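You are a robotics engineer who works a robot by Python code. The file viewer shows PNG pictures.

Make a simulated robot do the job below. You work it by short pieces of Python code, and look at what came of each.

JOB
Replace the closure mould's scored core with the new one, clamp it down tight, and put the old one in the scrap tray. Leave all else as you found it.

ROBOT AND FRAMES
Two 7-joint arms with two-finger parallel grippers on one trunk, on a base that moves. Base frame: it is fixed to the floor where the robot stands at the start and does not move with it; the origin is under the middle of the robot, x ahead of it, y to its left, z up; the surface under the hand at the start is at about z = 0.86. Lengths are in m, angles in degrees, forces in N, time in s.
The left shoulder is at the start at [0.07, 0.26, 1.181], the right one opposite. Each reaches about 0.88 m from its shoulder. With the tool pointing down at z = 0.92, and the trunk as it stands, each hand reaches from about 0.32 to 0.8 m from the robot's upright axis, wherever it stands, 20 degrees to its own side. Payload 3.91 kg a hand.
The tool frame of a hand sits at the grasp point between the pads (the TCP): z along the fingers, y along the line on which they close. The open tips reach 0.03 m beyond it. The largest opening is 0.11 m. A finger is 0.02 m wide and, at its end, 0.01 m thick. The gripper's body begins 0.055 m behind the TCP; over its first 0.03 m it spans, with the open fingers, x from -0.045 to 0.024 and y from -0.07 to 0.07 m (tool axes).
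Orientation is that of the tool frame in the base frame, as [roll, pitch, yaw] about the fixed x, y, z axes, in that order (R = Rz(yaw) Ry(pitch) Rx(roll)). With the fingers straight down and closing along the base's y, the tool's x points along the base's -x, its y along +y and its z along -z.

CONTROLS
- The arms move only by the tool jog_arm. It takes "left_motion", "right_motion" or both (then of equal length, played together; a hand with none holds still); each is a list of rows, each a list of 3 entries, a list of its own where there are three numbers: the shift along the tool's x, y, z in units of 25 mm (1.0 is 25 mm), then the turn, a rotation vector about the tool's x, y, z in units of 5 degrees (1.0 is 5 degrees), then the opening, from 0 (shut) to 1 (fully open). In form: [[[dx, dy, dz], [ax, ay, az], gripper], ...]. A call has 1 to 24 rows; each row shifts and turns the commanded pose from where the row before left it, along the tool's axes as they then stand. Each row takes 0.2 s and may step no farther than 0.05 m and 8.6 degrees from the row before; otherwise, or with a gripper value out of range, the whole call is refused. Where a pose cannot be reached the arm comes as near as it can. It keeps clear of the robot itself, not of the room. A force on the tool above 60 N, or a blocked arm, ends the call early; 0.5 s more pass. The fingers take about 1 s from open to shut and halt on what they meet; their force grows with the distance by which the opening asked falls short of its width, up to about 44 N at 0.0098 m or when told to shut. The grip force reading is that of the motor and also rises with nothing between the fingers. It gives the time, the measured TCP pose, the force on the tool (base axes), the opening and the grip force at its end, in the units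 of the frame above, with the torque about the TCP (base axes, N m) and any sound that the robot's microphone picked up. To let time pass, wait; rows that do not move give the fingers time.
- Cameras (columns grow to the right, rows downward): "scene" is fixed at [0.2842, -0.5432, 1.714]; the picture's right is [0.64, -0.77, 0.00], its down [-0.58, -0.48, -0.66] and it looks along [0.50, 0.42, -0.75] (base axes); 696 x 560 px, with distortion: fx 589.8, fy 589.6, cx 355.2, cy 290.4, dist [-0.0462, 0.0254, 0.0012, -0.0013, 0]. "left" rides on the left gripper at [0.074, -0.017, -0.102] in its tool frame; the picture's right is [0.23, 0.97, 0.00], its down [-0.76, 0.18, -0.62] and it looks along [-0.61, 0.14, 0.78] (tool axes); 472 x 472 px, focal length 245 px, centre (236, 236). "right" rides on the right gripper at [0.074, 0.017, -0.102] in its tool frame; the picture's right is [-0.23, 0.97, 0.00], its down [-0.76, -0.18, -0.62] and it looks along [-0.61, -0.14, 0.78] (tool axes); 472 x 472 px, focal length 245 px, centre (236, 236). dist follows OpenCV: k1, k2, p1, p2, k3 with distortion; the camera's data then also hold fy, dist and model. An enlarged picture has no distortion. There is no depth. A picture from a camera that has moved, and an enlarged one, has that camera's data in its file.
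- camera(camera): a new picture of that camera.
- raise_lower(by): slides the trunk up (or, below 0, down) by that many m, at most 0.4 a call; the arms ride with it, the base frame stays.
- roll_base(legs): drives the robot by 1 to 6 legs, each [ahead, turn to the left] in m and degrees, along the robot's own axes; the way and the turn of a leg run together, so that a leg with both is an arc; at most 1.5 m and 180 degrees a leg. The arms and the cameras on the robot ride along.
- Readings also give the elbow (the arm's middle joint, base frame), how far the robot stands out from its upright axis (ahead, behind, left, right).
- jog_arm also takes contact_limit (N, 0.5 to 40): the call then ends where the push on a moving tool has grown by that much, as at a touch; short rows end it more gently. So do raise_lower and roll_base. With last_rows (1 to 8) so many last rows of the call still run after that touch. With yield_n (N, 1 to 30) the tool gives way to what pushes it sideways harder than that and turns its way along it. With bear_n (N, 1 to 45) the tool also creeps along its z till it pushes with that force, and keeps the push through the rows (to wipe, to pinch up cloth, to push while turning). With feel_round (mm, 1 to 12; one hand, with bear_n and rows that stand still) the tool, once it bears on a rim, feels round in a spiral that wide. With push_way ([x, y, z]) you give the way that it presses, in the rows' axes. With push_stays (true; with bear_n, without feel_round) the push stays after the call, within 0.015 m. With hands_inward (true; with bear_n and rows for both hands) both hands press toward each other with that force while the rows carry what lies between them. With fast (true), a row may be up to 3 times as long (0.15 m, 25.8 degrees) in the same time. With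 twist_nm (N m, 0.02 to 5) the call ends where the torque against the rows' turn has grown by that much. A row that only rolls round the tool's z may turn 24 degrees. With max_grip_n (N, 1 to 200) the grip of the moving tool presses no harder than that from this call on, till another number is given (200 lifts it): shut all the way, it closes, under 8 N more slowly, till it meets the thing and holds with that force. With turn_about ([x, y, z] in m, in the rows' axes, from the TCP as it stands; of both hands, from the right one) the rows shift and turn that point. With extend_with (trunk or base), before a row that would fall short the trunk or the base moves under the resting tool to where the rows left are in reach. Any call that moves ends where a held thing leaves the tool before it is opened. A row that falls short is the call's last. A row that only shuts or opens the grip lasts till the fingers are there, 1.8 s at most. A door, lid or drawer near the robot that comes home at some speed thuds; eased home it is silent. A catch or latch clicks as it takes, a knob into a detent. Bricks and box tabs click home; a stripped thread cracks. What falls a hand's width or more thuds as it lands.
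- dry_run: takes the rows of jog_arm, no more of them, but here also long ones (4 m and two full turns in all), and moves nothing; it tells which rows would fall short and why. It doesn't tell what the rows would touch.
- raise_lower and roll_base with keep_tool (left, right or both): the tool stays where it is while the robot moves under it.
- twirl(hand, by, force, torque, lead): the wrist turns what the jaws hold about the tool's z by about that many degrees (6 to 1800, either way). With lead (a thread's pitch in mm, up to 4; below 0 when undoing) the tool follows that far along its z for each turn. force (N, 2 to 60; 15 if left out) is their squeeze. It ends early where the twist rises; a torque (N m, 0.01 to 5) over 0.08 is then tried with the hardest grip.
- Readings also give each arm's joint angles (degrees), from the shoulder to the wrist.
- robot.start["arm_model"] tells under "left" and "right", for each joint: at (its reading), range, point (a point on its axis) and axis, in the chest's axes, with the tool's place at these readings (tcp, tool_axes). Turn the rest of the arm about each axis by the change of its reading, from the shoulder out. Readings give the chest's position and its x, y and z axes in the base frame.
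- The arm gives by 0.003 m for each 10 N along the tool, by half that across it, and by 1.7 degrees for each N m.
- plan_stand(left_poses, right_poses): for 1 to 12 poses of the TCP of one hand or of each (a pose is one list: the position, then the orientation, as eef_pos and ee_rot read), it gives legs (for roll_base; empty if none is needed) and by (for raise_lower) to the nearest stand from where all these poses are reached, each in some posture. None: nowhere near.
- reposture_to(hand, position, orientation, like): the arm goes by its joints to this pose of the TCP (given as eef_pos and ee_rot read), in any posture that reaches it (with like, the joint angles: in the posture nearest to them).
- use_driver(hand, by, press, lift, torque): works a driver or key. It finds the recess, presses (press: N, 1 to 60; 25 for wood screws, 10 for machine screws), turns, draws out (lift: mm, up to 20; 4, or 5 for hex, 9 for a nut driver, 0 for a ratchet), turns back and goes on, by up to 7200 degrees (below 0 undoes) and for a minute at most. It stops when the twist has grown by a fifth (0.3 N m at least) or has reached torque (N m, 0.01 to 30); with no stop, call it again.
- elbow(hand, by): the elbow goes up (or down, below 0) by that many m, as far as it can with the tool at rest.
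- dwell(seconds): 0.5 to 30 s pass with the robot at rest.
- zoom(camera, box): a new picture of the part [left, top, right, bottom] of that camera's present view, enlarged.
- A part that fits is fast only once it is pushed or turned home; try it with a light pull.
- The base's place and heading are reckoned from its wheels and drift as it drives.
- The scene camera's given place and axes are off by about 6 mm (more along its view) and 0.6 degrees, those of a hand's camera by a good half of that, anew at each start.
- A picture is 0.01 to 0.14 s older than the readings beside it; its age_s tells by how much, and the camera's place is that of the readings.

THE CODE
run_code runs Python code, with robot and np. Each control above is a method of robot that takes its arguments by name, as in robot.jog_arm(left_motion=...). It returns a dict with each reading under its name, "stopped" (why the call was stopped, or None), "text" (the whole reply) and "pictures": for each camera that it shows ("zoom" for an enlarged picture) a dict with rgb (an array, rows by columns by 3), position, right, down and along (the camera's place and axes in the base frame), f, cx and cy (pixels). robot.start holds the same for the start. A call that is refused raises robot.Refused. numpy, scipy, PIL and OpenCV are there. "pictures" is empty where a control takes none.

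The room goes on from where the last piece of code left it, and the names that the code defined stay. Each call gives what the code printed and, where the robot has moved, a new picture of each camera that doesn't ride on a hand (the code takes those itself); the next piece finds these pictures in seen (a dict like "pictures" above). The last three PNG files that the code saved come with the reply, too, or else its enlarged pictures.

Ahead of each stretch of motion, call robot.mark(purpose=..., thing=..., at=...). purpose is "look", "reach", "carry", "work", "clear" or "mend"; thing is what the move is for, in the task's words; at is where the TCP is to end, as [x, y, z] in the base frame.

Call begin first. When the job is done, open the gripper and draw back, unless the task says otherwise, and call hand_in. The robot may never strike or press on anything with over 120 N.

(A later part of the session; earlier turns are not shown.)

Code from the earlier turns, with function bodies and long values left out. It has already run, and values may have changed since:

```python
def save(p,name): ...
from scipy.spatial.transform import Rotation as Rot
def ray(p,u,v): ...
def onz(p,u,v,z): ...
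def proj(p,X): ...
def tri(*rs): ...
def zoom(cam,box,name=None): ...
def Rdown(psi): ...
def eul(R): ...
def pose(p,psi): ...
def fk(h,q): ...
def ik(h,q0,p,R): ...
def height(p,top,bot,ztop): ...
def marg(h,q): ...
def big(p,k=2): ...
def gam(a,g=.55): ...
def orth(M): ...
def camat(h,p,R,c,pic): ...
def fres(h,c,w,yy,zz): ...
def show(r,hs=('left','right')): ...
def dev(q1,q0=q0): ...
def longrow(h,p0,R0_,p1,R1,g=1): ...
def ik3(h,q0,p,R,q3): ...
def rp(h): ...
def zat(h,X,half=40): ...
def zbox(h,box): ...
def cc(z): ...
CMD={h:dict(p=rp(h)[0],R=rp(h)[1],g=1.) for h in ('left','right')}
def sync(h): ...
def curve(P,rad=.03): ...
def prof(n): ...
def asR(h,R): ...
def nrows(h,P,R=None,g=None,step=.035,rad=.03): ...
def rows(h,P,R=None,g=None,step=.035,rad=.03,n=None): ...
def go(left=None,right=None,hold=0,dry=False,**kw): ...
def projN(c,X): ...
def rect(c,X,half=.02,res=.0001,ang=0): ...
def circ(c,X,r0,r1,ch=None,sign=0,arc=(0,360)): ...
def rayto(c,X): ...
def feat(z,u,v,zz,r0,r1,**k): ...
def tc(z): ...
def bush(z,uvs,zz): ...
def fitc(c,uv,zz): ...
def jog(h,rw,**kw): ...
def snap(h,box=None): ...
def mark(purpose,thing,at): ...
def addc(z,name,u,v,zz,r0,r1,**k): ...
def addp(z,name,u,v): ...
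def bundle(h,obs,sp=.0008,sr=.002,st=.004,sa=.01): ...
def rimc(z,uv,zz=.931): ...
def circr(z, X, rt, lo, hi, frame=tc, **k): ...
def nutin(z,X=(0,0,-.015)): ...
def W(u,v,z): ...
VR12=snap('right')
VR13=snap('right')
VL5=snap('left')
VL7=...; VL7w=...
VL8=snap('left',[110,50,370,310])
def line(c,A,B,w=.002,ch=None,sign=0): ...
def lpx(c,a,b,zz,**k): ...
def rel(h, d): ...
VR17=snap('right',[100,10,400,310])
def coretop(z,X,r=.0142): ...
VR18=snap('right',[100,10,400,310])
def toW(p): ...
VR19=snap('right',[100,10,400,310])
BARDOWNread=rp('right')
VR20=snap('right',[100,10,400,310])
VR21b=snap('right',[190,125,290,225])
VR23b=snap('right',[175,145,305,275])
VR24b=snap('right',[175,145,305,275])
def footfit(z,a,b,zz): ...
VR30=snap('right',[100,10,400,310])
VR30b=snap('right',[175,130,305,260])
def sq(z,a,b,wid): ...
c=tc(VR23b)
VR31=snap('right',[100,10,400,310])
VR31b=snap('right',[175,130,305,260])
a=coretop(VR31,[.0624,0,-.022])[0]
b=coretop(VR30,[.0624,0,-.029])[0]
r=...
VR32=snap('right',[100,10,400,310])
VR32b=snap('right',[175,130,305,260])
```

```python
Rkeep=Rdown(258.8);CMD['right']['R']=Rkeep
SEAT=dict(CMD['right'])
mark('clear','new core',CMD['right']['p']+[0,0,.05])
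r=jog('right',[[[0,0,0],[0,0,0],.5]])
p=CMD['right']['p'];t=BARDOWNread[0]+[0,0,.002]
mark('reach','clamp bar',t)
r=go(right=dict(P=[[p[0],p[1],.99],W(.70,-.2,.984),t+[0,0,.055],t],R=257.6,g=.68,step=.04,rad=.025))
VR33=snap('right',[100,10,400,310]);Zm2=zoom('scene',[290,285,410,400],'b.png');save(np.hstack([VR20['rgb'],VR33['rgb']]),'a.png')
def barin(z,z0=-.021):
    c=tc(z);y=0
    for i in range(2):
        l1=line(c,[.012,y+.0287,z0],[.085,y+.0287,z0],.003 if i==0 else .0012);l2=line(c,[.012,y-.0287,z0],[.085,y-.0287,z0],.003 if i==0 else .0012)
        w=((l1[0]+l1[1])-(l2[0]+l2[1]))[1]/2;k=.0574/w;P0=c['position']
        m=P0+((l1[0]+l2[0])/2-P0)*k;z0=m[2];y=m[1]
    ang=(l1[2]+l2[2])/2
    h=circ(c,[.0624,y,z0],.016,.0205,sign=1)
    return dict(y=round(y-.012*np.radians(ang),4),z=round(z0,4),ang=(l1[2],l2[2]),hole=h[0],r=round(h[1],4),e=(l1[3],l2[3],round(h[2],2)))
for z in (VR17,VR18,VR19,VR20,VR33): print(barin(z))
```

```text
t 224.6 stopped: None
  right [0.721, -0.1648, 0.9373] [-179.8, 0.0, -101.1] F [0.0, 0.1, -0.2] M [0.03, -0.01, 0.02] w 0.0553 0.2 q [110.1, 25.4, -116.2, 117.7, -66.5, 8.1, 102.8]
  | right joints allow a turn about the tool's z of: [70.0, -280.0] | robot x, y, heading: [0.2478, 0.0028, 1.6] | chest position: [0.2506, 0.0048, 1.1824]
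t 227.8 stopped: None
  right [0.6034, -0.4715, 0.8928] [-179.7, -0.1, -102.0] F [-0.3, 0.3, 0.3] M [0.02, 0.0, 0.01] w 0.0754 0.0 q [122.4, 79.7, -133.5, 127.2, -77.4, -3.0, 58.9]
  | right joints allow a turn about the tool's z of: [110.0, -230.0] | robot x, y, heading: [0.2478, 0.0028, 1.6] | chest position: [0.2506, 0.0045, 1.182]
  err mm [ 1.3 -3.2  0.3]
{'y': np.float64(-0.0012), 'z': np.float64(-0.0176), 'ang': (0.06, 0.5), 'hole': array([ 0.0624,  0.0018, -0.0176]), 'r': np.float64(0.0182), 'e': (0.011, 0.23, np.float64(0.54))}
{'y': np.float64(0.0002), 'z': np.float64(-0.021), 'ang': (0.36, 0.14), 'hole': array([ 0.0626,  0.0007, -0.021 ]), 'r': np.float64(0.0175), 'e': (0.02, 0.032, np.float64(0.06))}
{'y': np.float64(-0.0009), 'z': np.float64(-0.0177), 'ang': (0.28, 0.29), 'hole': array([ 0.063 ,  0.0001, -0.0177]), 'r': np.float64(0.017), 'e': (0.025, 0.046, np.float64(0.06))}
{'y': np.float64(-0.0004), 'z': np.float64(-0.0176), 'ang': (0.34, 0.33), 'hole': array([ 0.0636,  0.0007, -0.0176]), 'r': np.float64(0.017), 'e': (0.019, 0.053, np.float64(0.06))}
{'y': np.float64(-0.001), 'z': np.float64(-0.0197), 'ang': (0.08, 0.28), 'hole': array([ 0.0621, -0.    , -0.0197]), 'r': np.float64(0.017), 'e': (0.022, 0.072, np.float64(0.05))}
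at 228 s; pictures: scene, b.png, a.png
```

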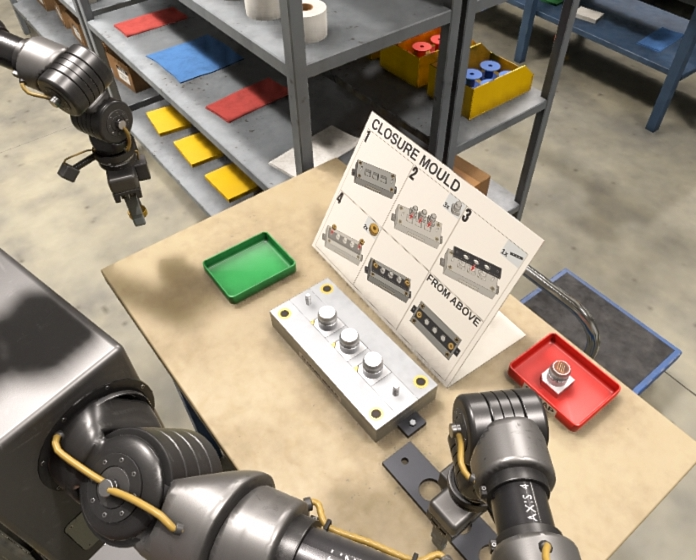

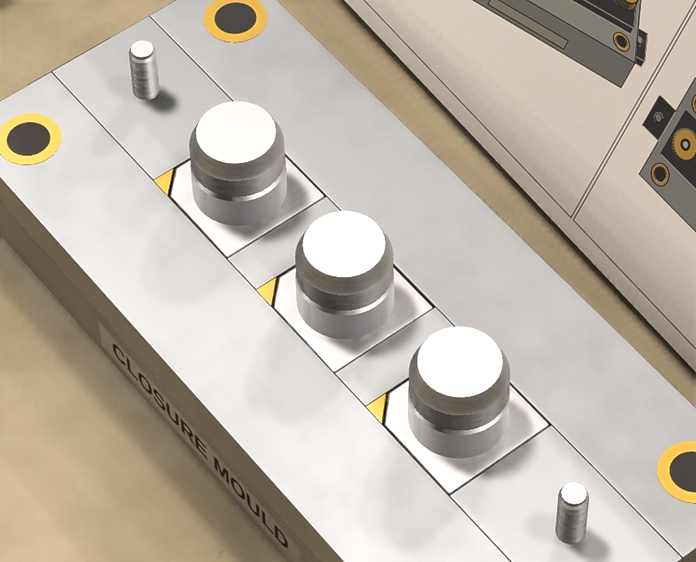

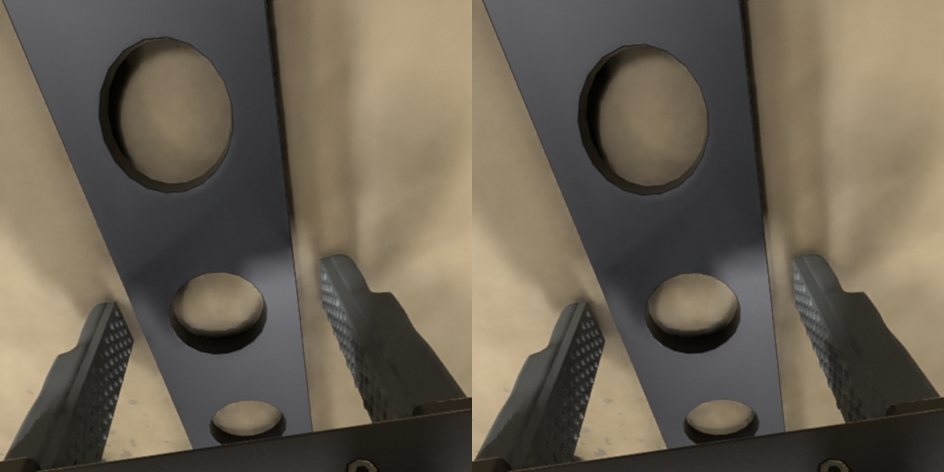

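```python
CMD['right']['R']=rp('right')[1]
r=jog('right',[[[-.7/25,.2/25,1.2/25],[0,0,0],.62],[[0,0,0],[0,0,0],0]])
assert .055<r['right_grip_width']<.06
p=CMD['right']['p'];t=np.array([.7216,-.1635,.98])
RB=Rot.from_euler('xyz',[-179.9,0,-102.3],degrees=True).as_matrix()
mark('carry','clamp bar',[t[0],t[1],.934])
r=go(right=dict(P=[[p[0],p[1],.955],W(.688,-.2,.988),[t[0],t[1],.988],[t[0],t[1],.976]],R=RB,step=.028,rad=.025))
VR34=snap('right',[100,10,400,310]);save(np.hstack([VR18['rgb'],VR34['rgb']]),'a.png')
VR34b=snap('right',[145,20,275,150]);save(big(VR34b),'b.png')
z=zoom('scene',[250,260,470,460],'c.png')
```

```text
t 228.9 stopped: None
  right [0.6025, -0.469, 0.8918] [-179.6, -0.3, -102.1] F [-0.6, -0.1, 1.3] M [-0.11, 0.0, -0.01] w 0.0577 44.0 q [122.1, 79.6, -133.5, 127.3, -77.3, -3.1, 59.2]
  | right joints allow a turn about the tool's z of: [110.0, -230.0] | robot x, y, heading: [0.2478, 0.0028, 1.6] | chest position: [0.2504, 0.0046, 1.182]
t 232.9 stopped: None
  right [0.7235, -0.1649, 0.9756] [-179.8, -0.1, -102.4] F [0.6, 0.4, -10.1] M [0.05, 0.03, -0.04] w 0.0577 43.8 q [117.6, 24.5, -119.1, 117.9, -63.9, 14.3, 104.6]
  | right joints allow a turn about the tool's z of: [70.0, -280.0] | robot x, y, heading: [0.2478, 0.0028, 1.6] | chest position: [0.2522, 0.0055, 1.182]
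  err mm [ 1.9 -1.4 -0.4]
at 233 s; pictures: scene, a.png, b.png, c.png
```

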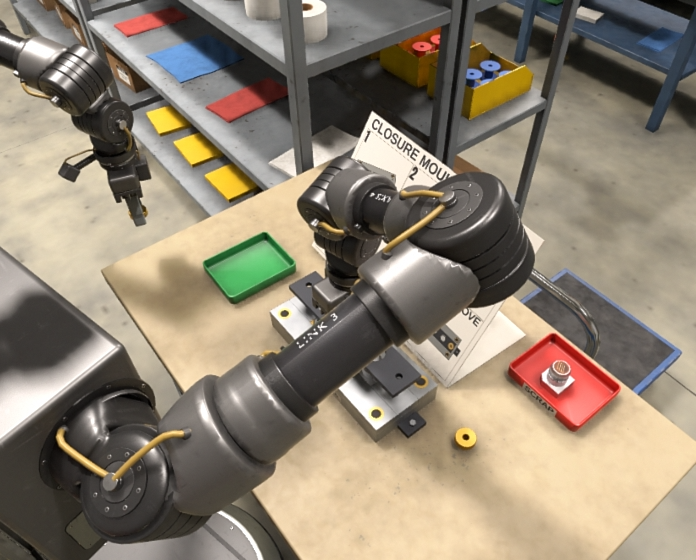

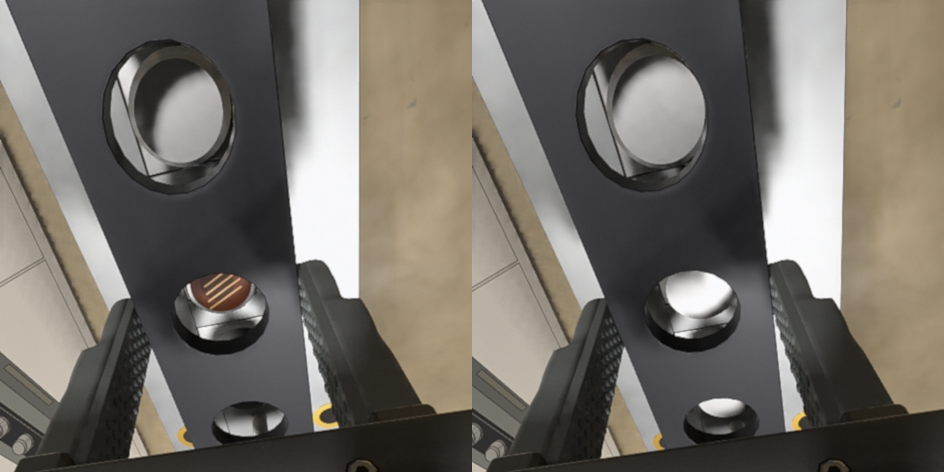

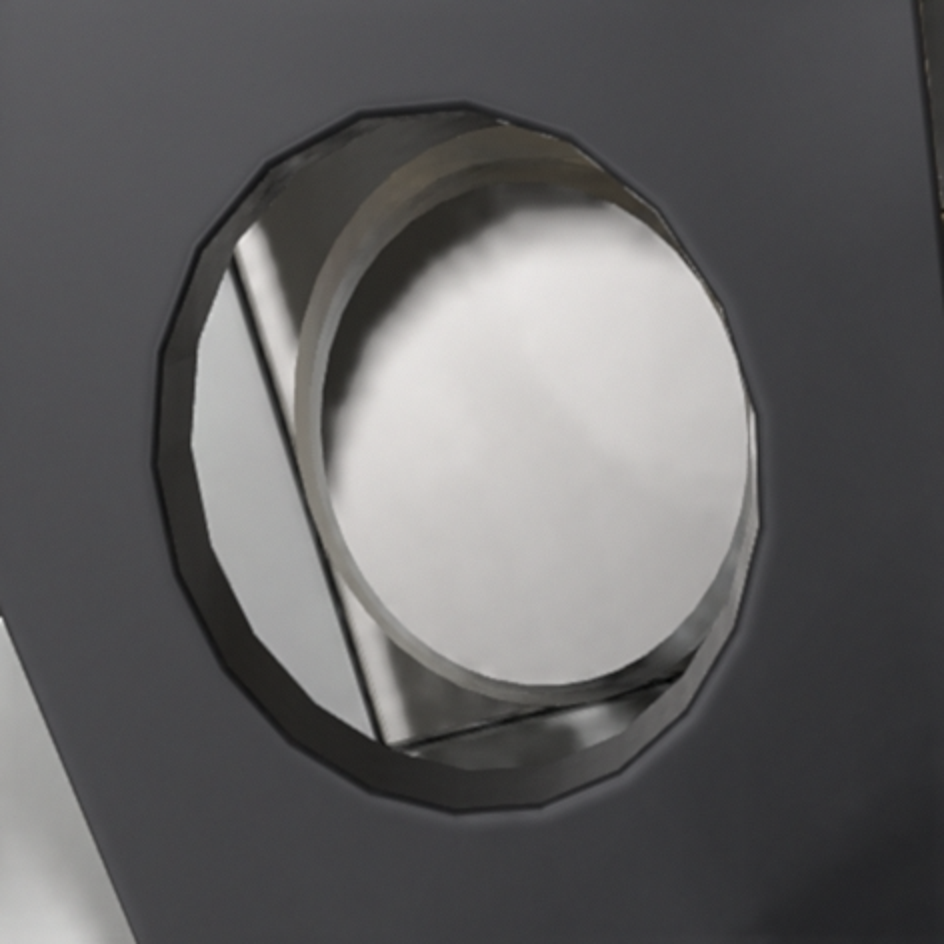

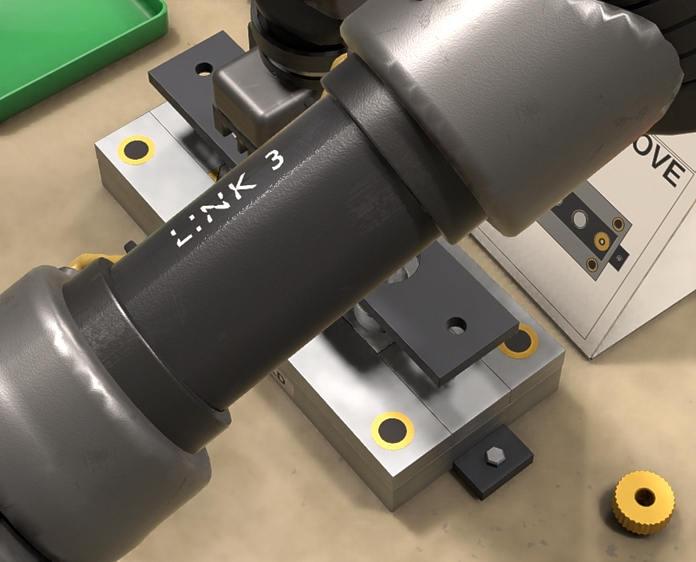

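```python
c=tc(VR34b)
print('hole',fitc(c,np.array([(466,101),(360,110),(266,162),(197,248),(157,355),(152,468),(175,577),(224,672),(290,745),(370,792),(455,815),(543,808),(622,776),(690,716),(738,630),(762,527),(760,416),(571,136)])/2,-.0215))
print('core',coretop(VR34b,[.0624,-.002,-.042]),circ(c,[.0624,-.002,-.042],.012,.016,sign=-1))
for z,zz in ((VR17,-.0315),(VR18,-.0795),(VR34,-.073)):
    c=tc(z)
    e=onz(c,*{id(VR17):(404,120),id(VR18):(359,120),id(VR34):(372,120)}[id(z)],zz)[1]
    print('mould',line(c,[-.01,e,zz],[.085,e,zz],.002),'bar',line(c,[.014,.0288,-.021],[.085,.0288,-.021],.002),line(c,[-.07,.0285,-.021],[-.02,.0285,-.021],.002))
```

```text
hole [0.0628 0.0002 0.0175]
core (array([ 0.0641, -0.0033, -0.0322]), np.float64(0.26)) (array([ 0.063 , -0.0023, -0.042 ]), np.float64(0.015189165855794669), np.float64(0.2815347566441214))
mould (array([-0.01  , -0.0642, -0.0315]), array([ 0.085 , -0.0638, -0.0315]), 0.29, 0.02) bar (array([ 0.014,  0.029, -0.021]), array([ 0.085 ,  0.0294, -0.021 ]), 0.29, 0.015) (array([-0.07  ,  0.0285, -0.021 ]), array([-0.02  ,  0.0288, -0.021 ]), 0.3, 0.023)
mould (array([-0.01  , -0.0654, -0.0795]), array([ 0.085 , -0.0647, -0.0795]), 0.42, 0.014) bar (array([ 0.014 ,  0.0289, -0.021 ]), array([ 0.085 ,  0.0294, -0.021 ]), 0.35, 0.017) (array([-0.07  ,  0.0285, -0.021 ]), array([-0.02  ,  0.0288, -0.021 ]), 0.26, 0.027)
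mould (array([-0.01  , -0.0683, -0.073 ]), array([ 0.085 , -0.0676, -0.073 ]), 0.42, 0.056) bar (array([ 0.014 ,  0.0283, -0.021 ]), array([ 0.085 ,  0.0285, -0.021 ]), 0.13, 0.02) (array([-0.07  ,  0.0282, -0.021 ]), array([-0.02  ,  0.0283, -0.021 ]), 0.07, 0.023)
at 233 s; pictures: none, as the robot has not moved
```

```python
pts=np.array([(322,420),(345,540),(420,647),(550,686),(680,622),(747,450),(735,350)])/2
for zz in (-.040,-.042): print(fitc(tc(VR34b),pts,zz))
def yawed(h,a): return Rot.from_euler('z',a,degrees=True).as_matrix()@CMD[h]['R']
r=go(right=dict(P=[rel('right',[0,-.0032,-.008])],R=yawed('right',.3),step=.005))
VR35=snap('right',[100,10,400,310]);VR35b=snap('right',[145,20,275,150]);save(big(VR35b),'b.png');save(big(VR35),'a.png')
c=tc(VR35);print('mould',line(c,[-.01,-.065,-.065],[.085,-.065,-.065],.002))
print(circ(tc(VR35b),[.0628,0,-.034],.0128,.015,sign=-1))
```

```text
[ 0.0621 -0.003   0.0139]
[ 0.0619 -0.0028  0.0141]
t 234.5 stopped: None
  right [0.7189, -0.1637, 0.9681] [-179.9, -0.1, -102.2] F [0.1, -0.3, -9.5] M [-0.05, 0.0, -0.01] w 0.0577 43.6 q [116.7, 24.4, -119.1, 118.5, -63.6, 13.2, 105.0]
  | right joints allow a turn about the tool's z of: [70.0, -280.0] | robot x, y, heading: [0.2478, 0.0028, 1.6] | chest position: [0.2521, 0.0053, 1.182]
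  err mm [ 0.4129 -0.8787  0.1056]
mould (array([-0.01  , -0.0641, -0.065 ]), array([ 0.085 , -0.0633, -0.065 ]), 0.44, 0.052)
(array([ 0.0624,  0.0011, -0.034 ]), np.float64(0.014044998857334014), np.float64(0.052028816601100945))
at 234 s; pictures: scene, b.png, a.png
```

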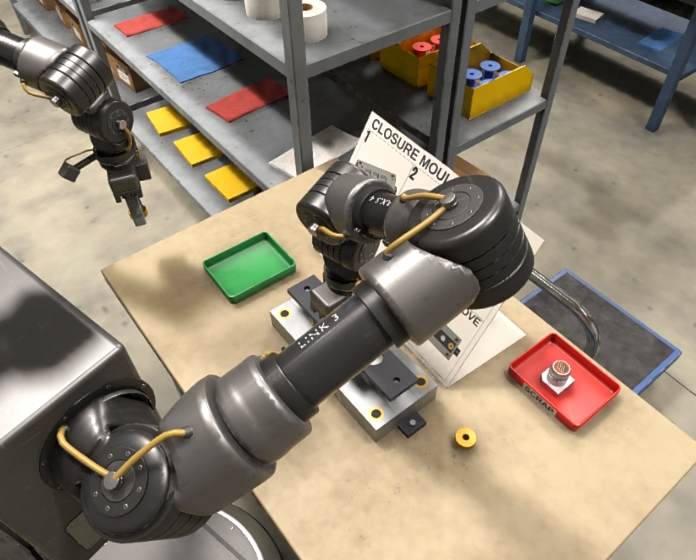

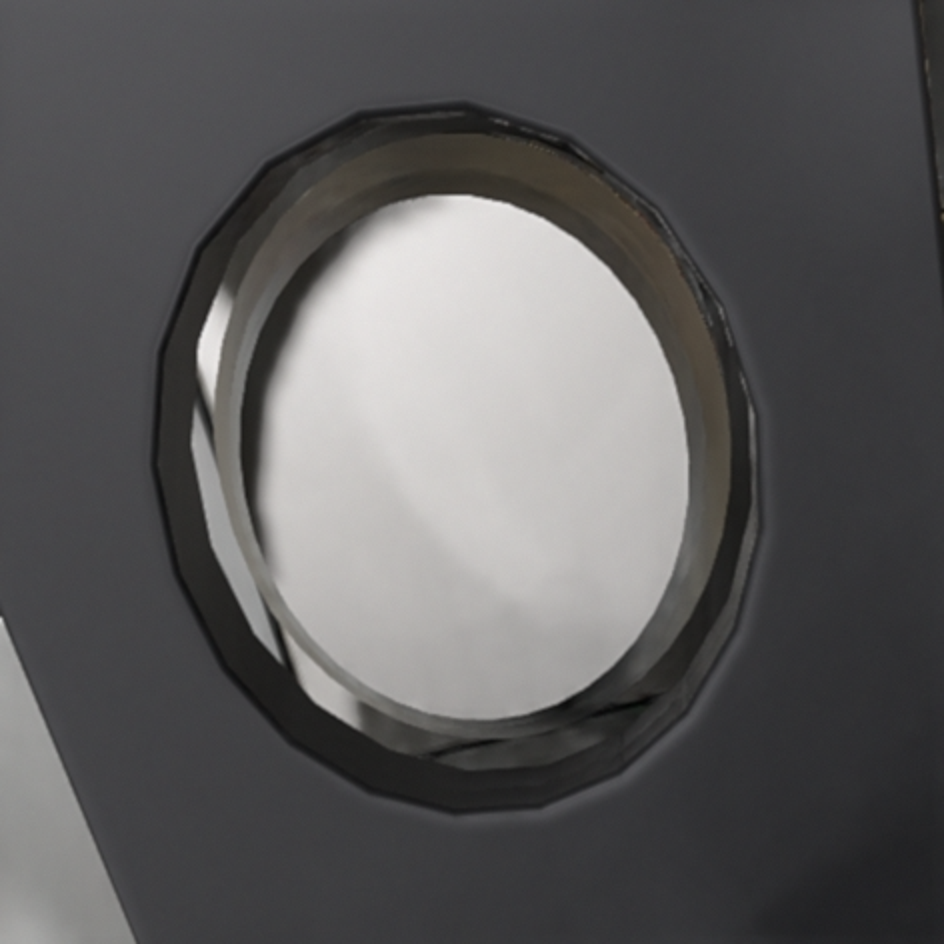

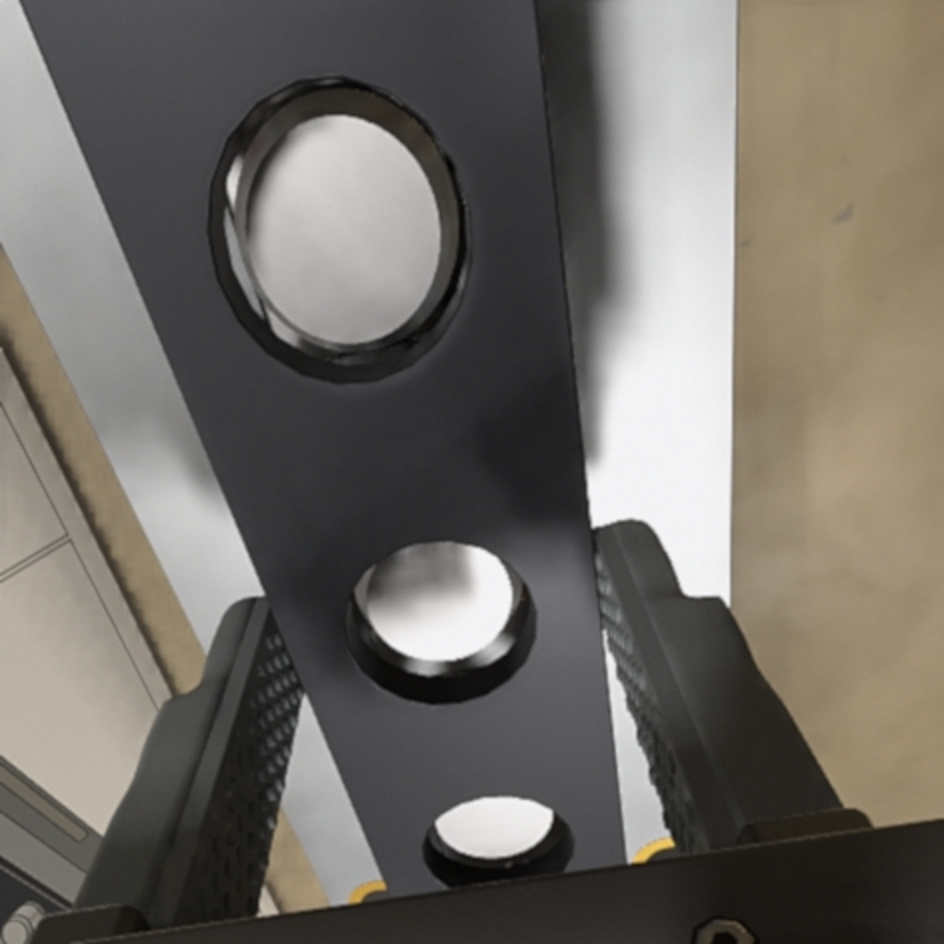

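```python
r=jog('right',[[[-.2/25,-.5/25,2/25],[0,0,-.2/5],0]]+[[[0,0,d/25],[0,0,0],0] for d in (3,3,2,2,2,3,4,4,4,3,2,2,2,2)],contact_limit=12)
VR36=snap('right',[100,10,400,310]);save(np.hstack([VR17['rgb'],VR36['rgb']]),'a.png')
z=zoom('scene',[340,340,440,430],'c.png')
print(coretop(VR36,[.0624,0,r['right_eef_pos'][2]*-1+.9338]))
```

```text
t 237.9 stopped: stopped in row 15 (right hand): the force on the tool changed by as much as was asked; the commanded pose now lies on the row's line, as far along as the tool got
  right [0.7204, -0.1622, 0.9359] [-179.8, -0.1, -102.2] F [-0.7, -0.8, -7.1] M [0.27, -0.11, 0.03] w 0.0577 43.6 q [112.5, 23.9, -120.5, 117.7, -62.5, 8.7, 104.4]
  | right joints allow a turn about the tool's z of: [70.0, -280.0] | robot x, y, heading: [0.2478, 0.0028, 1.6] | chest position: [0.2503, 0.0052, 1.1823] | stopped in row 15 (right hand): the force on the tool changed by as much as was asked; the commanded pose now lies on the row's line, as far along as the tool got
(array([ 0.0629,  0.0006, -0.002 ]), np.float64(0.03))
at 238 s; pictures: scene, a.png, c.png
```

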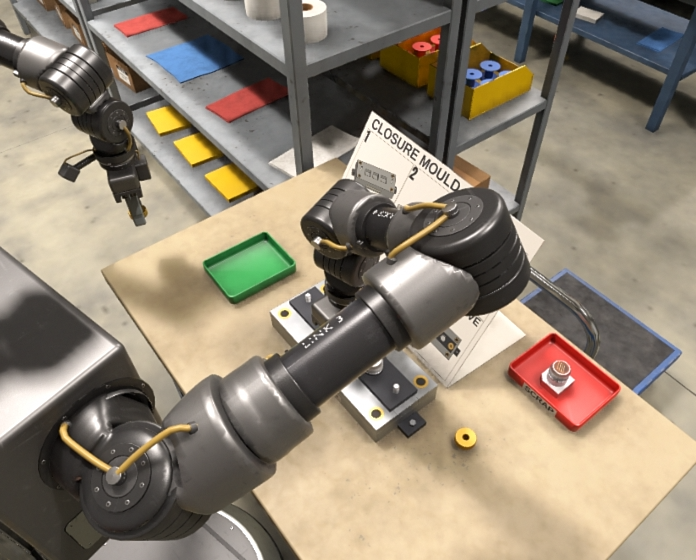

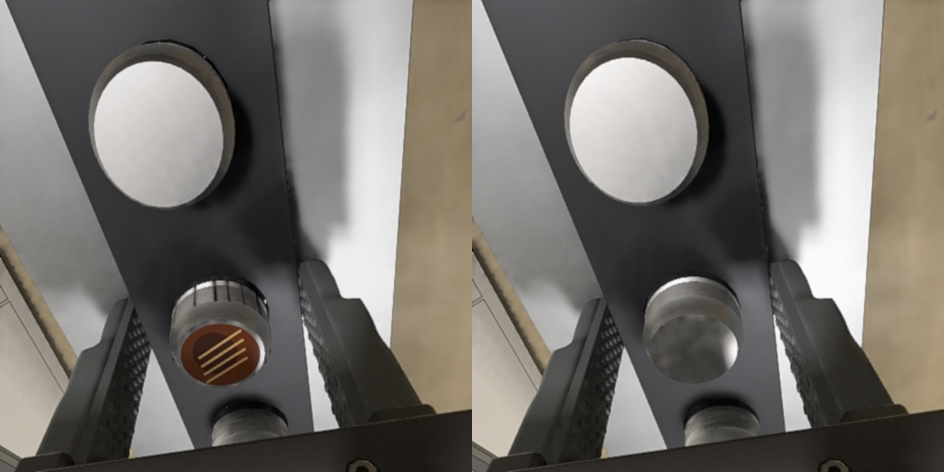

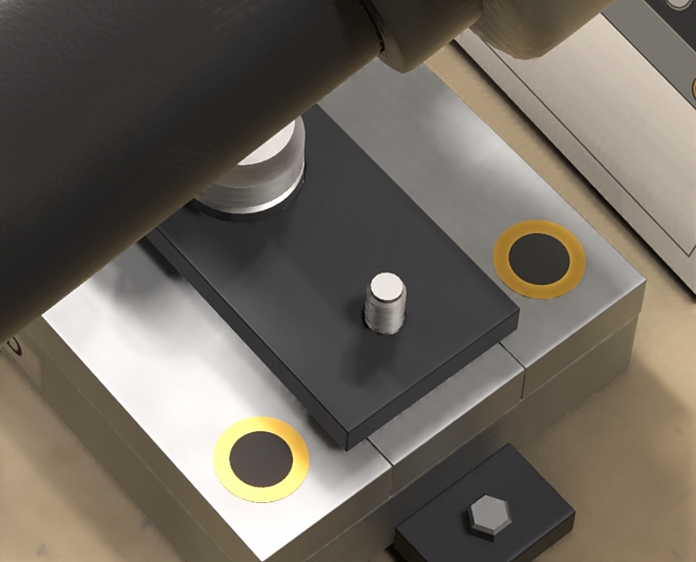

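```python
r=jog('right',[[[0,0,1/25],[0,0,0],0],[[0,0,0],[0,0,0],.66]])
p=CMD['right']['p'];t=np.array([.7179,-.4054,.8945])+Rdown(18.4)@[.0012,0,0]
mark('reach','right clamp nut',t)
tl=np.array([.7451,-.0466,.975])
r=go(right=dict(P=[[p[0],p[1],.975]],g=.66,step=.03))
r=go(right=dict(P=[[p[0]-.003,p[1]-.02,.988],[t[0],t[1],.98],t+[0,0,.004]],R=18.4,g=.52,step=.04,rad=.035),left=dict(P=[tl+[-.003,.012,.028],tl],R=150.5,step=.04,rad=.025))
VR37=snap('right');VL9=snap('left',[110,50,370,310]);Zb=zoom('scene',[260,270,450,450],'c.png')
save(np.hstack([VR13['rgb'],VR37['rgb']]),'a.png');save(np.hstack([VL8['rgb'],VL9['rgb']]),'b.png')
```

```text
t 238.8 stopped: None
  right [0.7189, -0.1633, 0.9339] [-179.8, -0.1, -102.2] F [0.7, -0.6, -1.5] M [-0.02, 0.01, -0.01] w 0.0727 0.0 q [112.3, 23.9, -120.5, 117.8, -62.4, 8.4, 104.5]
  | right joints allow a turn about the tool's z of: [70.0, -280.0] | robot x, y, heading: [0.2478, 0.0028, 1.6] | chest position: [0.2499, 0.0054, 1.1825]
t 239.9 stopped: None
  right [0.7192, -0.163, 0.974] [-179.8, -0.2, -102.2] F [0.9, 0.7, 0.4] M [-0.02, -0.02, 0.0] w 0.0727 0.1 q [116.7, 24.7, -118.0, 118.5, -64.7, 13.7, 104.9]
  | right joints allow a turn about the tool's z of: [70.0, -280.0] | robot x, y, heading: [0.2478, 0.0028, 1.6] | chest position: [0.2501, 0.0054, 1.1824]
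  err mm [-1.203  -0.7976 -1.    ]
t 243.7 stopped: None
  left [0.7448, -0.0452, 0.9757] [179.9, -0.1, 150.4] F [0.4, 0.3, -0.1] M [0.01, 0.0, -0.02] w 0.0322 42.3 q [111.5, -11.8, -111.3, 82.1, -67.2, 24.2, 153.3]
  right [0.7192, -0.4068, 0.8972] [-179.7, 0.0, 18.8] F [0.6, 0.0, 0.0] M [0.0, 0.01, -0.01] w 0.0569 0.1 q [112.2, 57.3, -128.3, 110.9, -67.7, 4.5, -56.5]
  | left joints allow a turn about the tool's z of: [150.0, -20.0] | right joints allow a turn about the tool's z of: [230.0, -110.0] | robot x, y, heading: [0.2478, 0.0028, 1.6] | chest position: [0.2498, 0.005, 1.1826]
  err mm [-0.3  1.4  0.7]
  err mm [ 0.1613 -1.7788 -1.3   ]
at 244 s; pictures: scene, c.png, a.png, b.png
```

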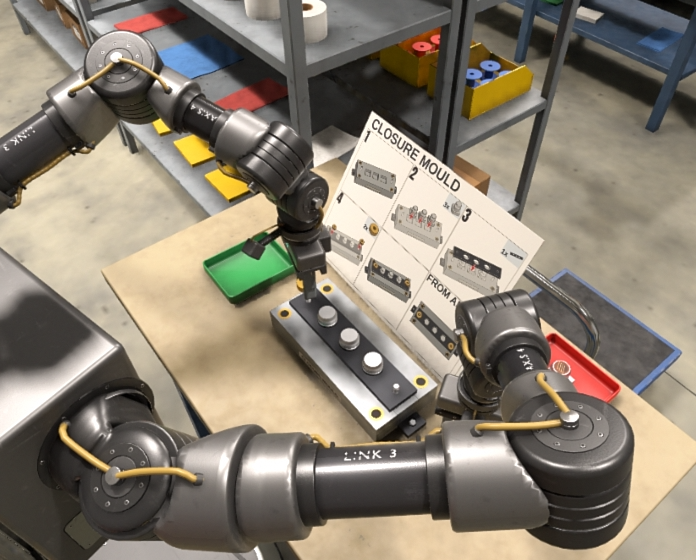

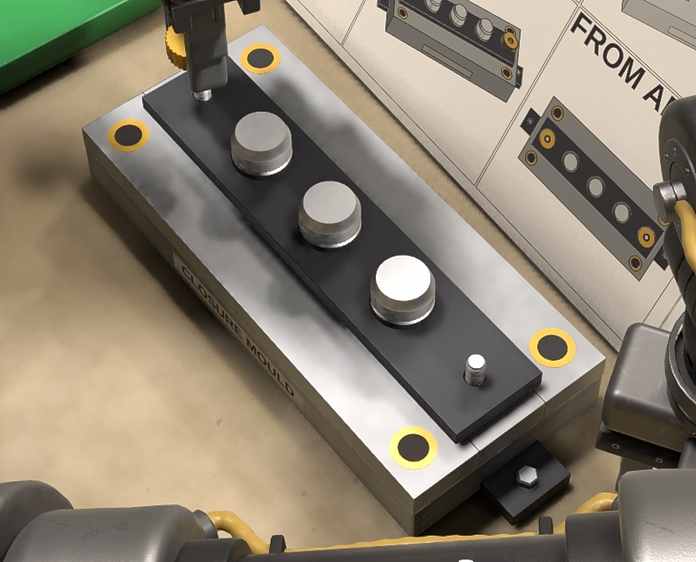

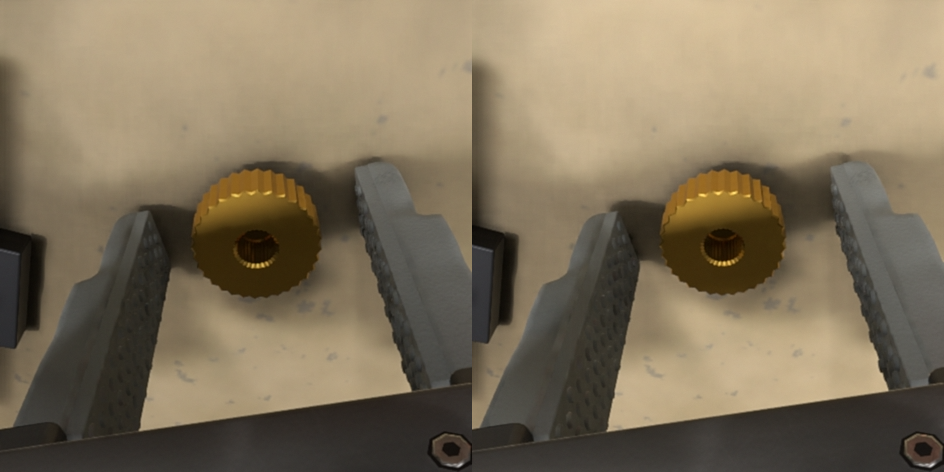

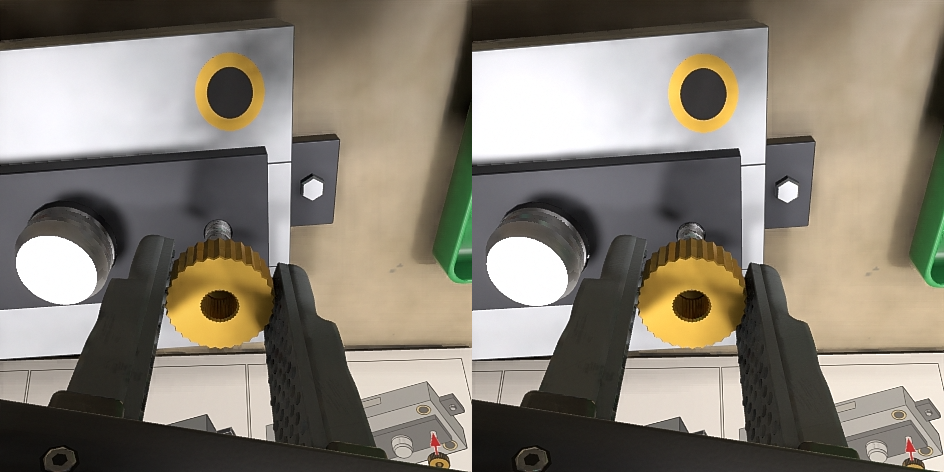

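```python
def stud_from_bush(z,X,du,dv,zz=None):
    c=cc(z)
    B_,e=circr(z,X,.00781,.005,.0095,frame=cc) if zz is None else circ(c,[X[0],X[1],zz],.005,.0095)[::2]
    S=B_+W(du,dv,.022)
    return B_,z['R'].T@(S-z['p'])*[1,-1,-1]
zb=zat('left',[.7027,-.0284,.903]);print('hi',stud_from_bush(zb,[.7027,-.0284,.903],.0471,-.0079))
for z in (VL5,VL7w,VL8,VL9):
    print(stud_from_bush(z,[.7027,-.0284,.903],.0471,-.0079),stud_from_bush(z,[.7027,-.0284,.903],.0471,-.0079,zz=.9025)[1],'nut',nutin(z)[0])
print('c1',[circr(z,[.7343,-.1028,.934],.0142,.0125,.0158,frame=cc,sign=-1) for z in (VL8,VL9)])
VL9b=snap('left',[190,155,270,235])
VR37b=snap('right',[200,170,280,250]);save(np.hstack([VL9b['rgb'],VR37b['rgb']]),'a.png')
def nutin2(z,X=(0,0,-.017)): return circr(z,X,.0167,.0145,.019)
print(nutin2(VR12),nutin2(VR13),nutin2(VR37,(0,.001,-.02)),nutin2(VR37b,(0,.001,-.02)))
```

```text
hi (array([ 0.6995, -0.0282,  0.9061]), array([ 0.0004,  0.0011, -0.0476]))
(array([ 0.7013, -0.0307,  0.905 ]), array([ 0.0007,  0.0011, -0.019 ])) [-0.0007 -0.0001 -0.0215] nut [-0.0006  0.0002 -0.016 ]
(array([ 0.6996, -0.029 ,  0.9041]), array([ 0.0009,  0.001 , -0.0286])) [ 0.0006  0.0009 -0.0302] nut [-0.0009 -0.0001 -0.0161]
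(array([ 0.7011, -0.0286,  0.9059]), array([ 0.0004,  0.0014, -0.0503])) [-0.0002  0.0013 -0.0537] nut [-0.0012 -0.0001 -0.0165]
(array([ 0.6995, -0.0283,  0.9052]), array([ 0.0003,  0.0012, -0.0485])) [-0.0001  0.001  -0.0512] nut [-0.0013 -0.0001 -0.0167]
c1 [(array([ 0.7341, -0.1033,  0.9346]), np.float64(0.06)), (array([ 0.7322, -0.1034,  0.9337]), np.float64(0.06))]
(array([ 0.0005,  0.0006, -0.018 ]), np.float64(0.27)) (array([-0.0003,  0.0009, -0.0188]), np.float64(0.23)) (array([-0.0021,  0.0028, -0.023 ]), np.float64(0.23)) (array([-0.0023,  0.0028, -0.0231]), np.float64(0.25))
at 244 s; pictures: a.png
```

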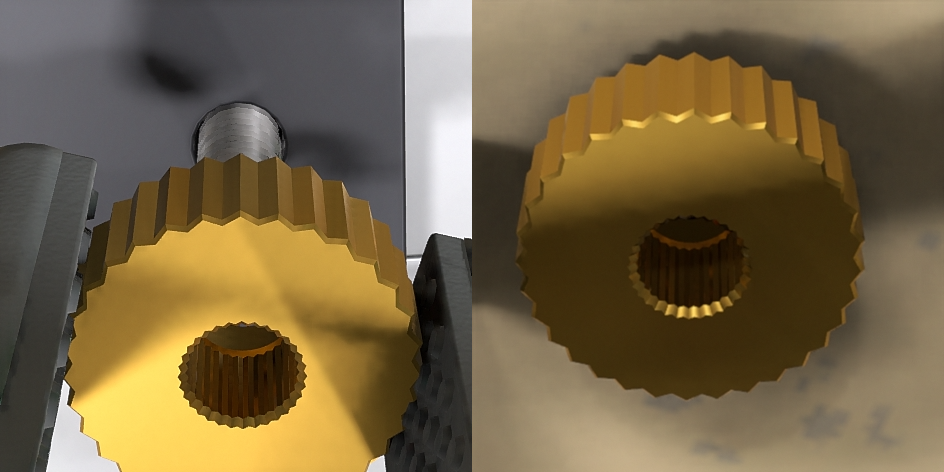

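```python
mark('reach','right clamp nut',rel('right',[-.0008,.002,-.0038]))
r=jog('right',[[[-.8/25,-2/25,3.8/25],[0,0,0],.44],[[0,0,0],[0,0,0],0]])
VR38=snap('right');print(nutin2(VR38))
mark('carry','left clamp nut',[.7455,-.0465,.952])
r=jog('left',[[[-.3/25,-.3/25,4/25],[0,0,0],0]]+[[[0,0,d/25],[0,0,0],0] for d in (5,4,2,2,2,2,2,2,2,2)],contact_limit=4)
VL10=snap('left',[192,170,272,250]);VL10w=snap('left');print(stud_from_bush(VL10w,[.7027,-.0284,.903],.0471,-.0079),nutin(VL10w))
save(np.hstack([VL7['rgb'],VL10['rgb'],VL10w['rgb']]),'a.png')
```

```text
t 245.0 stopped: None
  right [0.7172, -0.4038, 0.8939] [-179.6, 0.1, 18.8] F [-0.8, 0.7, 1.2] M [0.04, -0.01, 0.0] w 0.0326 44.3 q [111.7, 57.3, -128.3, 111.2, -67.4, 4.1, -56.1]
  | right joints allow a turn about the tool's z of: [230.0, -110.0] | robot x, y, heading: [0.2478, 0.0028, 1.6] | chest position: [0.2513, 0.0043, 1.1828]
(array([-0.0006,  0.0006, -0.0188]), np.float64(0.32))
t 247.7 stopped: stopped in row 11 (left hand): the force on the tool changed by as much as was asked; the commanded pose now lies on the row's line, as far along as the tool got
  left [0.7467, -0.0469, 0.951] [179.8, -0.1, 150.5] F [-0.5, 0.5, -0.3] M [0.02, 0.05, -0.03] w 0.0322 42.5 q [108.7, -12.3, -112.4, 81.5, -66.4, 21.8, 153.2]
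  | left joints allow a turn about the tool's z of: [150.0, -20.0] | robot x, y, heading: [0.2478, 0.0028, 1.6] | chest position: [0.2511, 0.0043, 1.1828] | stopped in row 11 (left hand): the force on the tool changed by as much as was asked; the commanded pose now lies on the row's line, as far along as the tool got
(array([ 0.7014, -0.0292,  0.9055]), array([ 0.0008,  0.0004, -0.0235])) (array([-0.001 , -0.    , -0.0163]), np.float64(0.21))
at 248 s; pictures: scene, a.png
```

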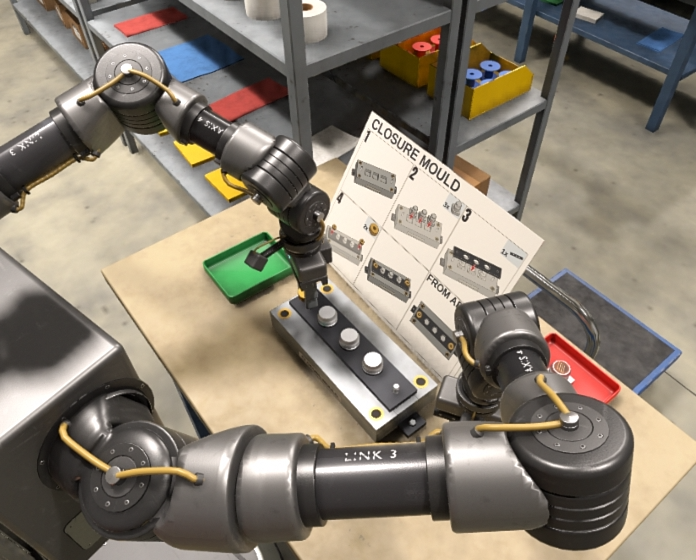

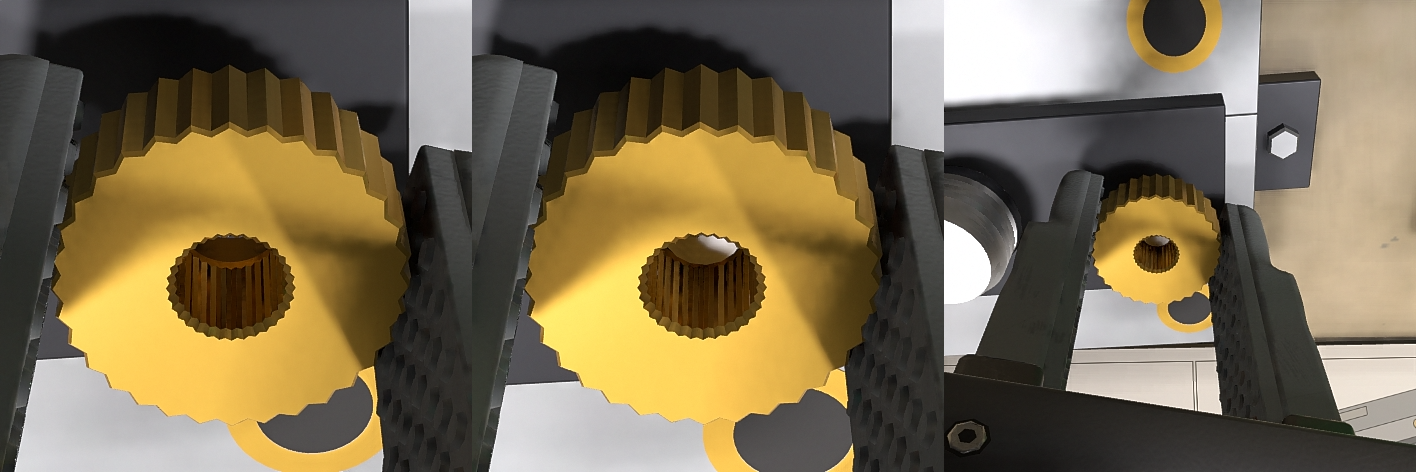

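```python
rw=[[[0,0,0],[0,0,a/5],0] for a in (6,12,18,18,18,18,18,18,18,18,12,6)]
d=robot.dry_run(left_motion=rw)['text'];print(d)
if 'every row' not in d: rw=[[[0,0,0],[0,0,a/5],0] for a in (6,12,18,18,18,18,18,18,10,4)]
mark('work','left clamp nut',[.7463,-.0467,.946])
r=jog('left',rw,bear_n=5,twist_nm=.4)
VL11=snap('left',[192,170,272,250]);VL11w=snap('left');print(nutin(VL11w))
save(np.hstack([VL11['rgb'],VL11w['rgb']]),'a.png');on={'left':sum(x[1][2]*5 for x in rw)}
```

```text
every row is in reach
t 250.5 stopped: None
  left [0.7472, -0.0466, 0.9509] [179.9, -0.4, -29.5] F [1.7, -2.1, 3.4] M [0.02, -0.09, 0.03] w 0.0322 42.3 q [122.8, -19.6, -136.4, 87.4, -32.0, 32.6, -9.9]
  | left joints allow a turn about the tool's z of: [0.0, -200.0] | robot x, y, heading: [0.2478, 0.0028, 1.6] | chest position: [0.2512, 0.0041, 1.1828]
(array([-0.0001,  0.0002, -0.0153]), np.float64(0.25))
at 250 s; pictures: scene, a.png
```

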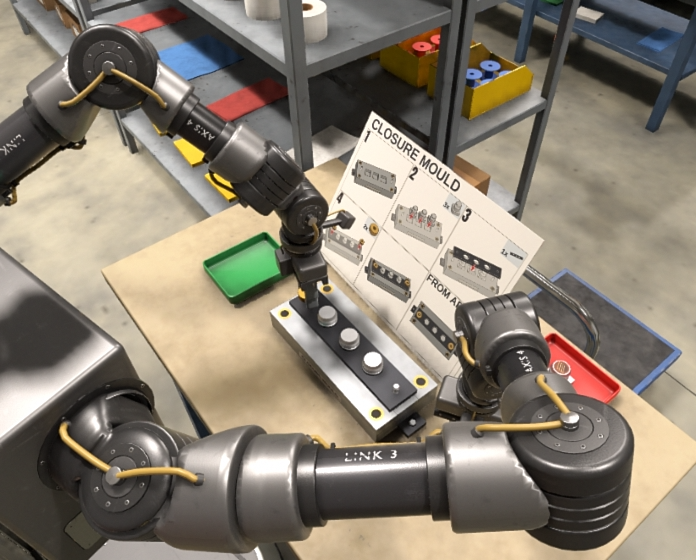

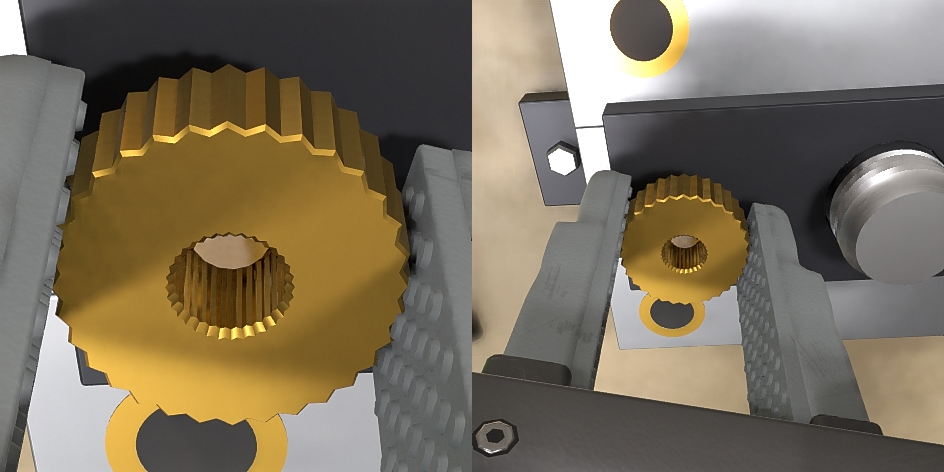

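```python
r=robot.twirl(hand='left',by=1800,force=20,lead=1.25,torque=.8);show(r,('left',));sync('left');on['left']+=r['fingers rolled']
VL12=snap('left',[192,170,272,250]);VL12w=snap('left');print(nutin(VL12w),on)
save(np.hstack([VL12['rgb'],VL12w['rgb']]),'a.png')
```

```text
t 311.7 stopped: None
  left [0.7462, -0.0462, 0.9442] [-179.9, 0.0, -10.3] F [-0.7, 1.1, -1.0] M [-0.04, -0.02, -0.02] w 0.0494 0.1 q [104.6, -11.4, -107.3, 79.7, -72.4, 17.6, -10.5]
  | robot x, y, heading: [0.2478, 0.0028, 1.6] | chest position: [0.2501, 0.004, 1.1832] | fingers rolled: 1000.0 | strokes: 11
(array([ 0.0007,  0.0006, -0.0122]), np.float64(0.26)) {'left': 1180.0}
at 312 s; pictures: scene, a.png
```

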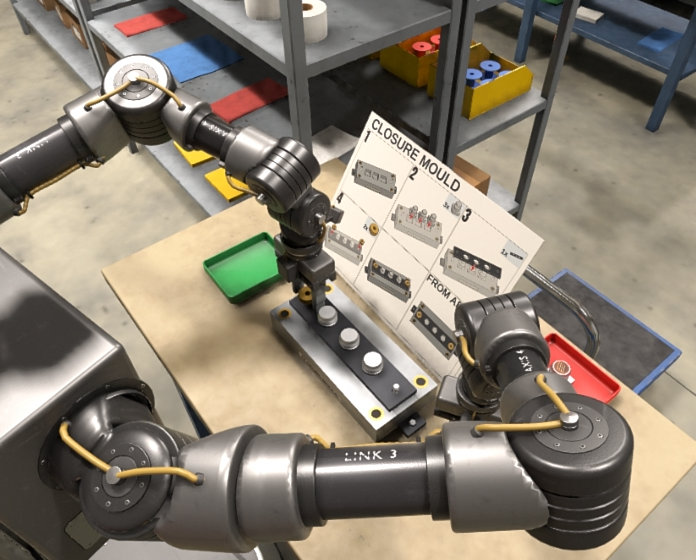

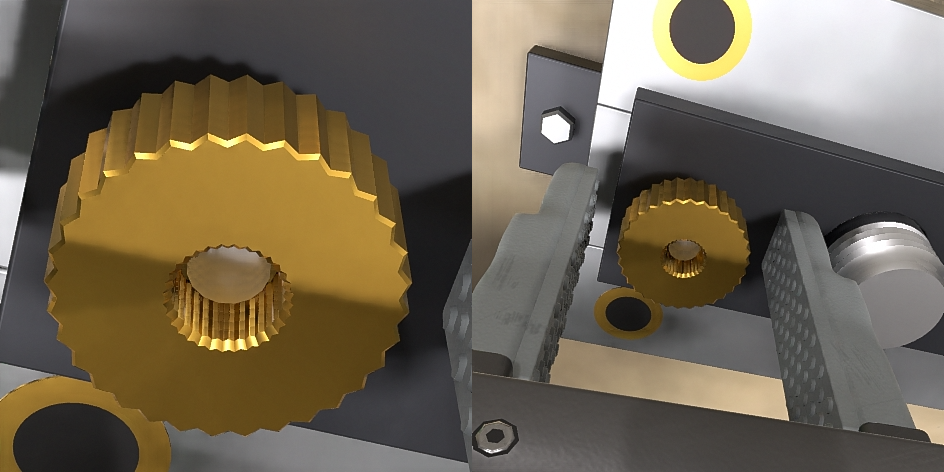

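```python
r=jog('left',[[[0,0,-2.5/25],[0,0,0],.38]])
r=robot.twirl(hand='left',by=900,force=20,lead=1.25,torque=.8);show(r,('left',));sync('left');on['left']+=r['fingers rolled']
VL13=snap('left',[192,170,272,250]);VL13w=snap('left');print(nutin(VL13w),on)
save(np.hstack([VL13['rgb'],VL13w['rgb']]),'a.png')
```

```text
t 312.5 stopped: None
  left [0.7457, -0.0457, 0.9462] [-179.9, 0.1, -10.3] F [-0.6, 0.6, -0.1] M [0.01, 0.03, -0.06] w 0.0417 0.1 q [105.5, -11.7, -108.5, 80.0, -71.2, 18.7, -9.9]
  | left joints allow a turn about the tool's z of: [180.0, -180.0] | robot x, y, heading: [0.2478, 0.0028, 1.6] | chest position: [0.2502, 0.0045, 1.1831]
t 333.3 stopped: the twist at the wrist rose to the torque asked for
  left [0.7459, -0.0463, 0.9453] [179.8, -0.2, -146.3] F [-0.3, -0.1, 0.4] M [0.01, 0.0, 0.03] w 0.0502 0.0 q [110.3, -13.2, -116.8, 82.1, -61.1, 23.9, -141.4]
  | robot x, y, heading: [0.2478, 0.0028, 1.6] | chest position: [0.2502, 0.0044, 1.1833] | fingers rolled: 316.0 | strokes: 5 | stopped: the twist at the wrist rose to the torque asked for
(array([ 0.0002, -0.0001, -0.015 ]), np.float64(0.2)) {'left': 1496.0}
at 333 s; pictures: scene, a.png
```

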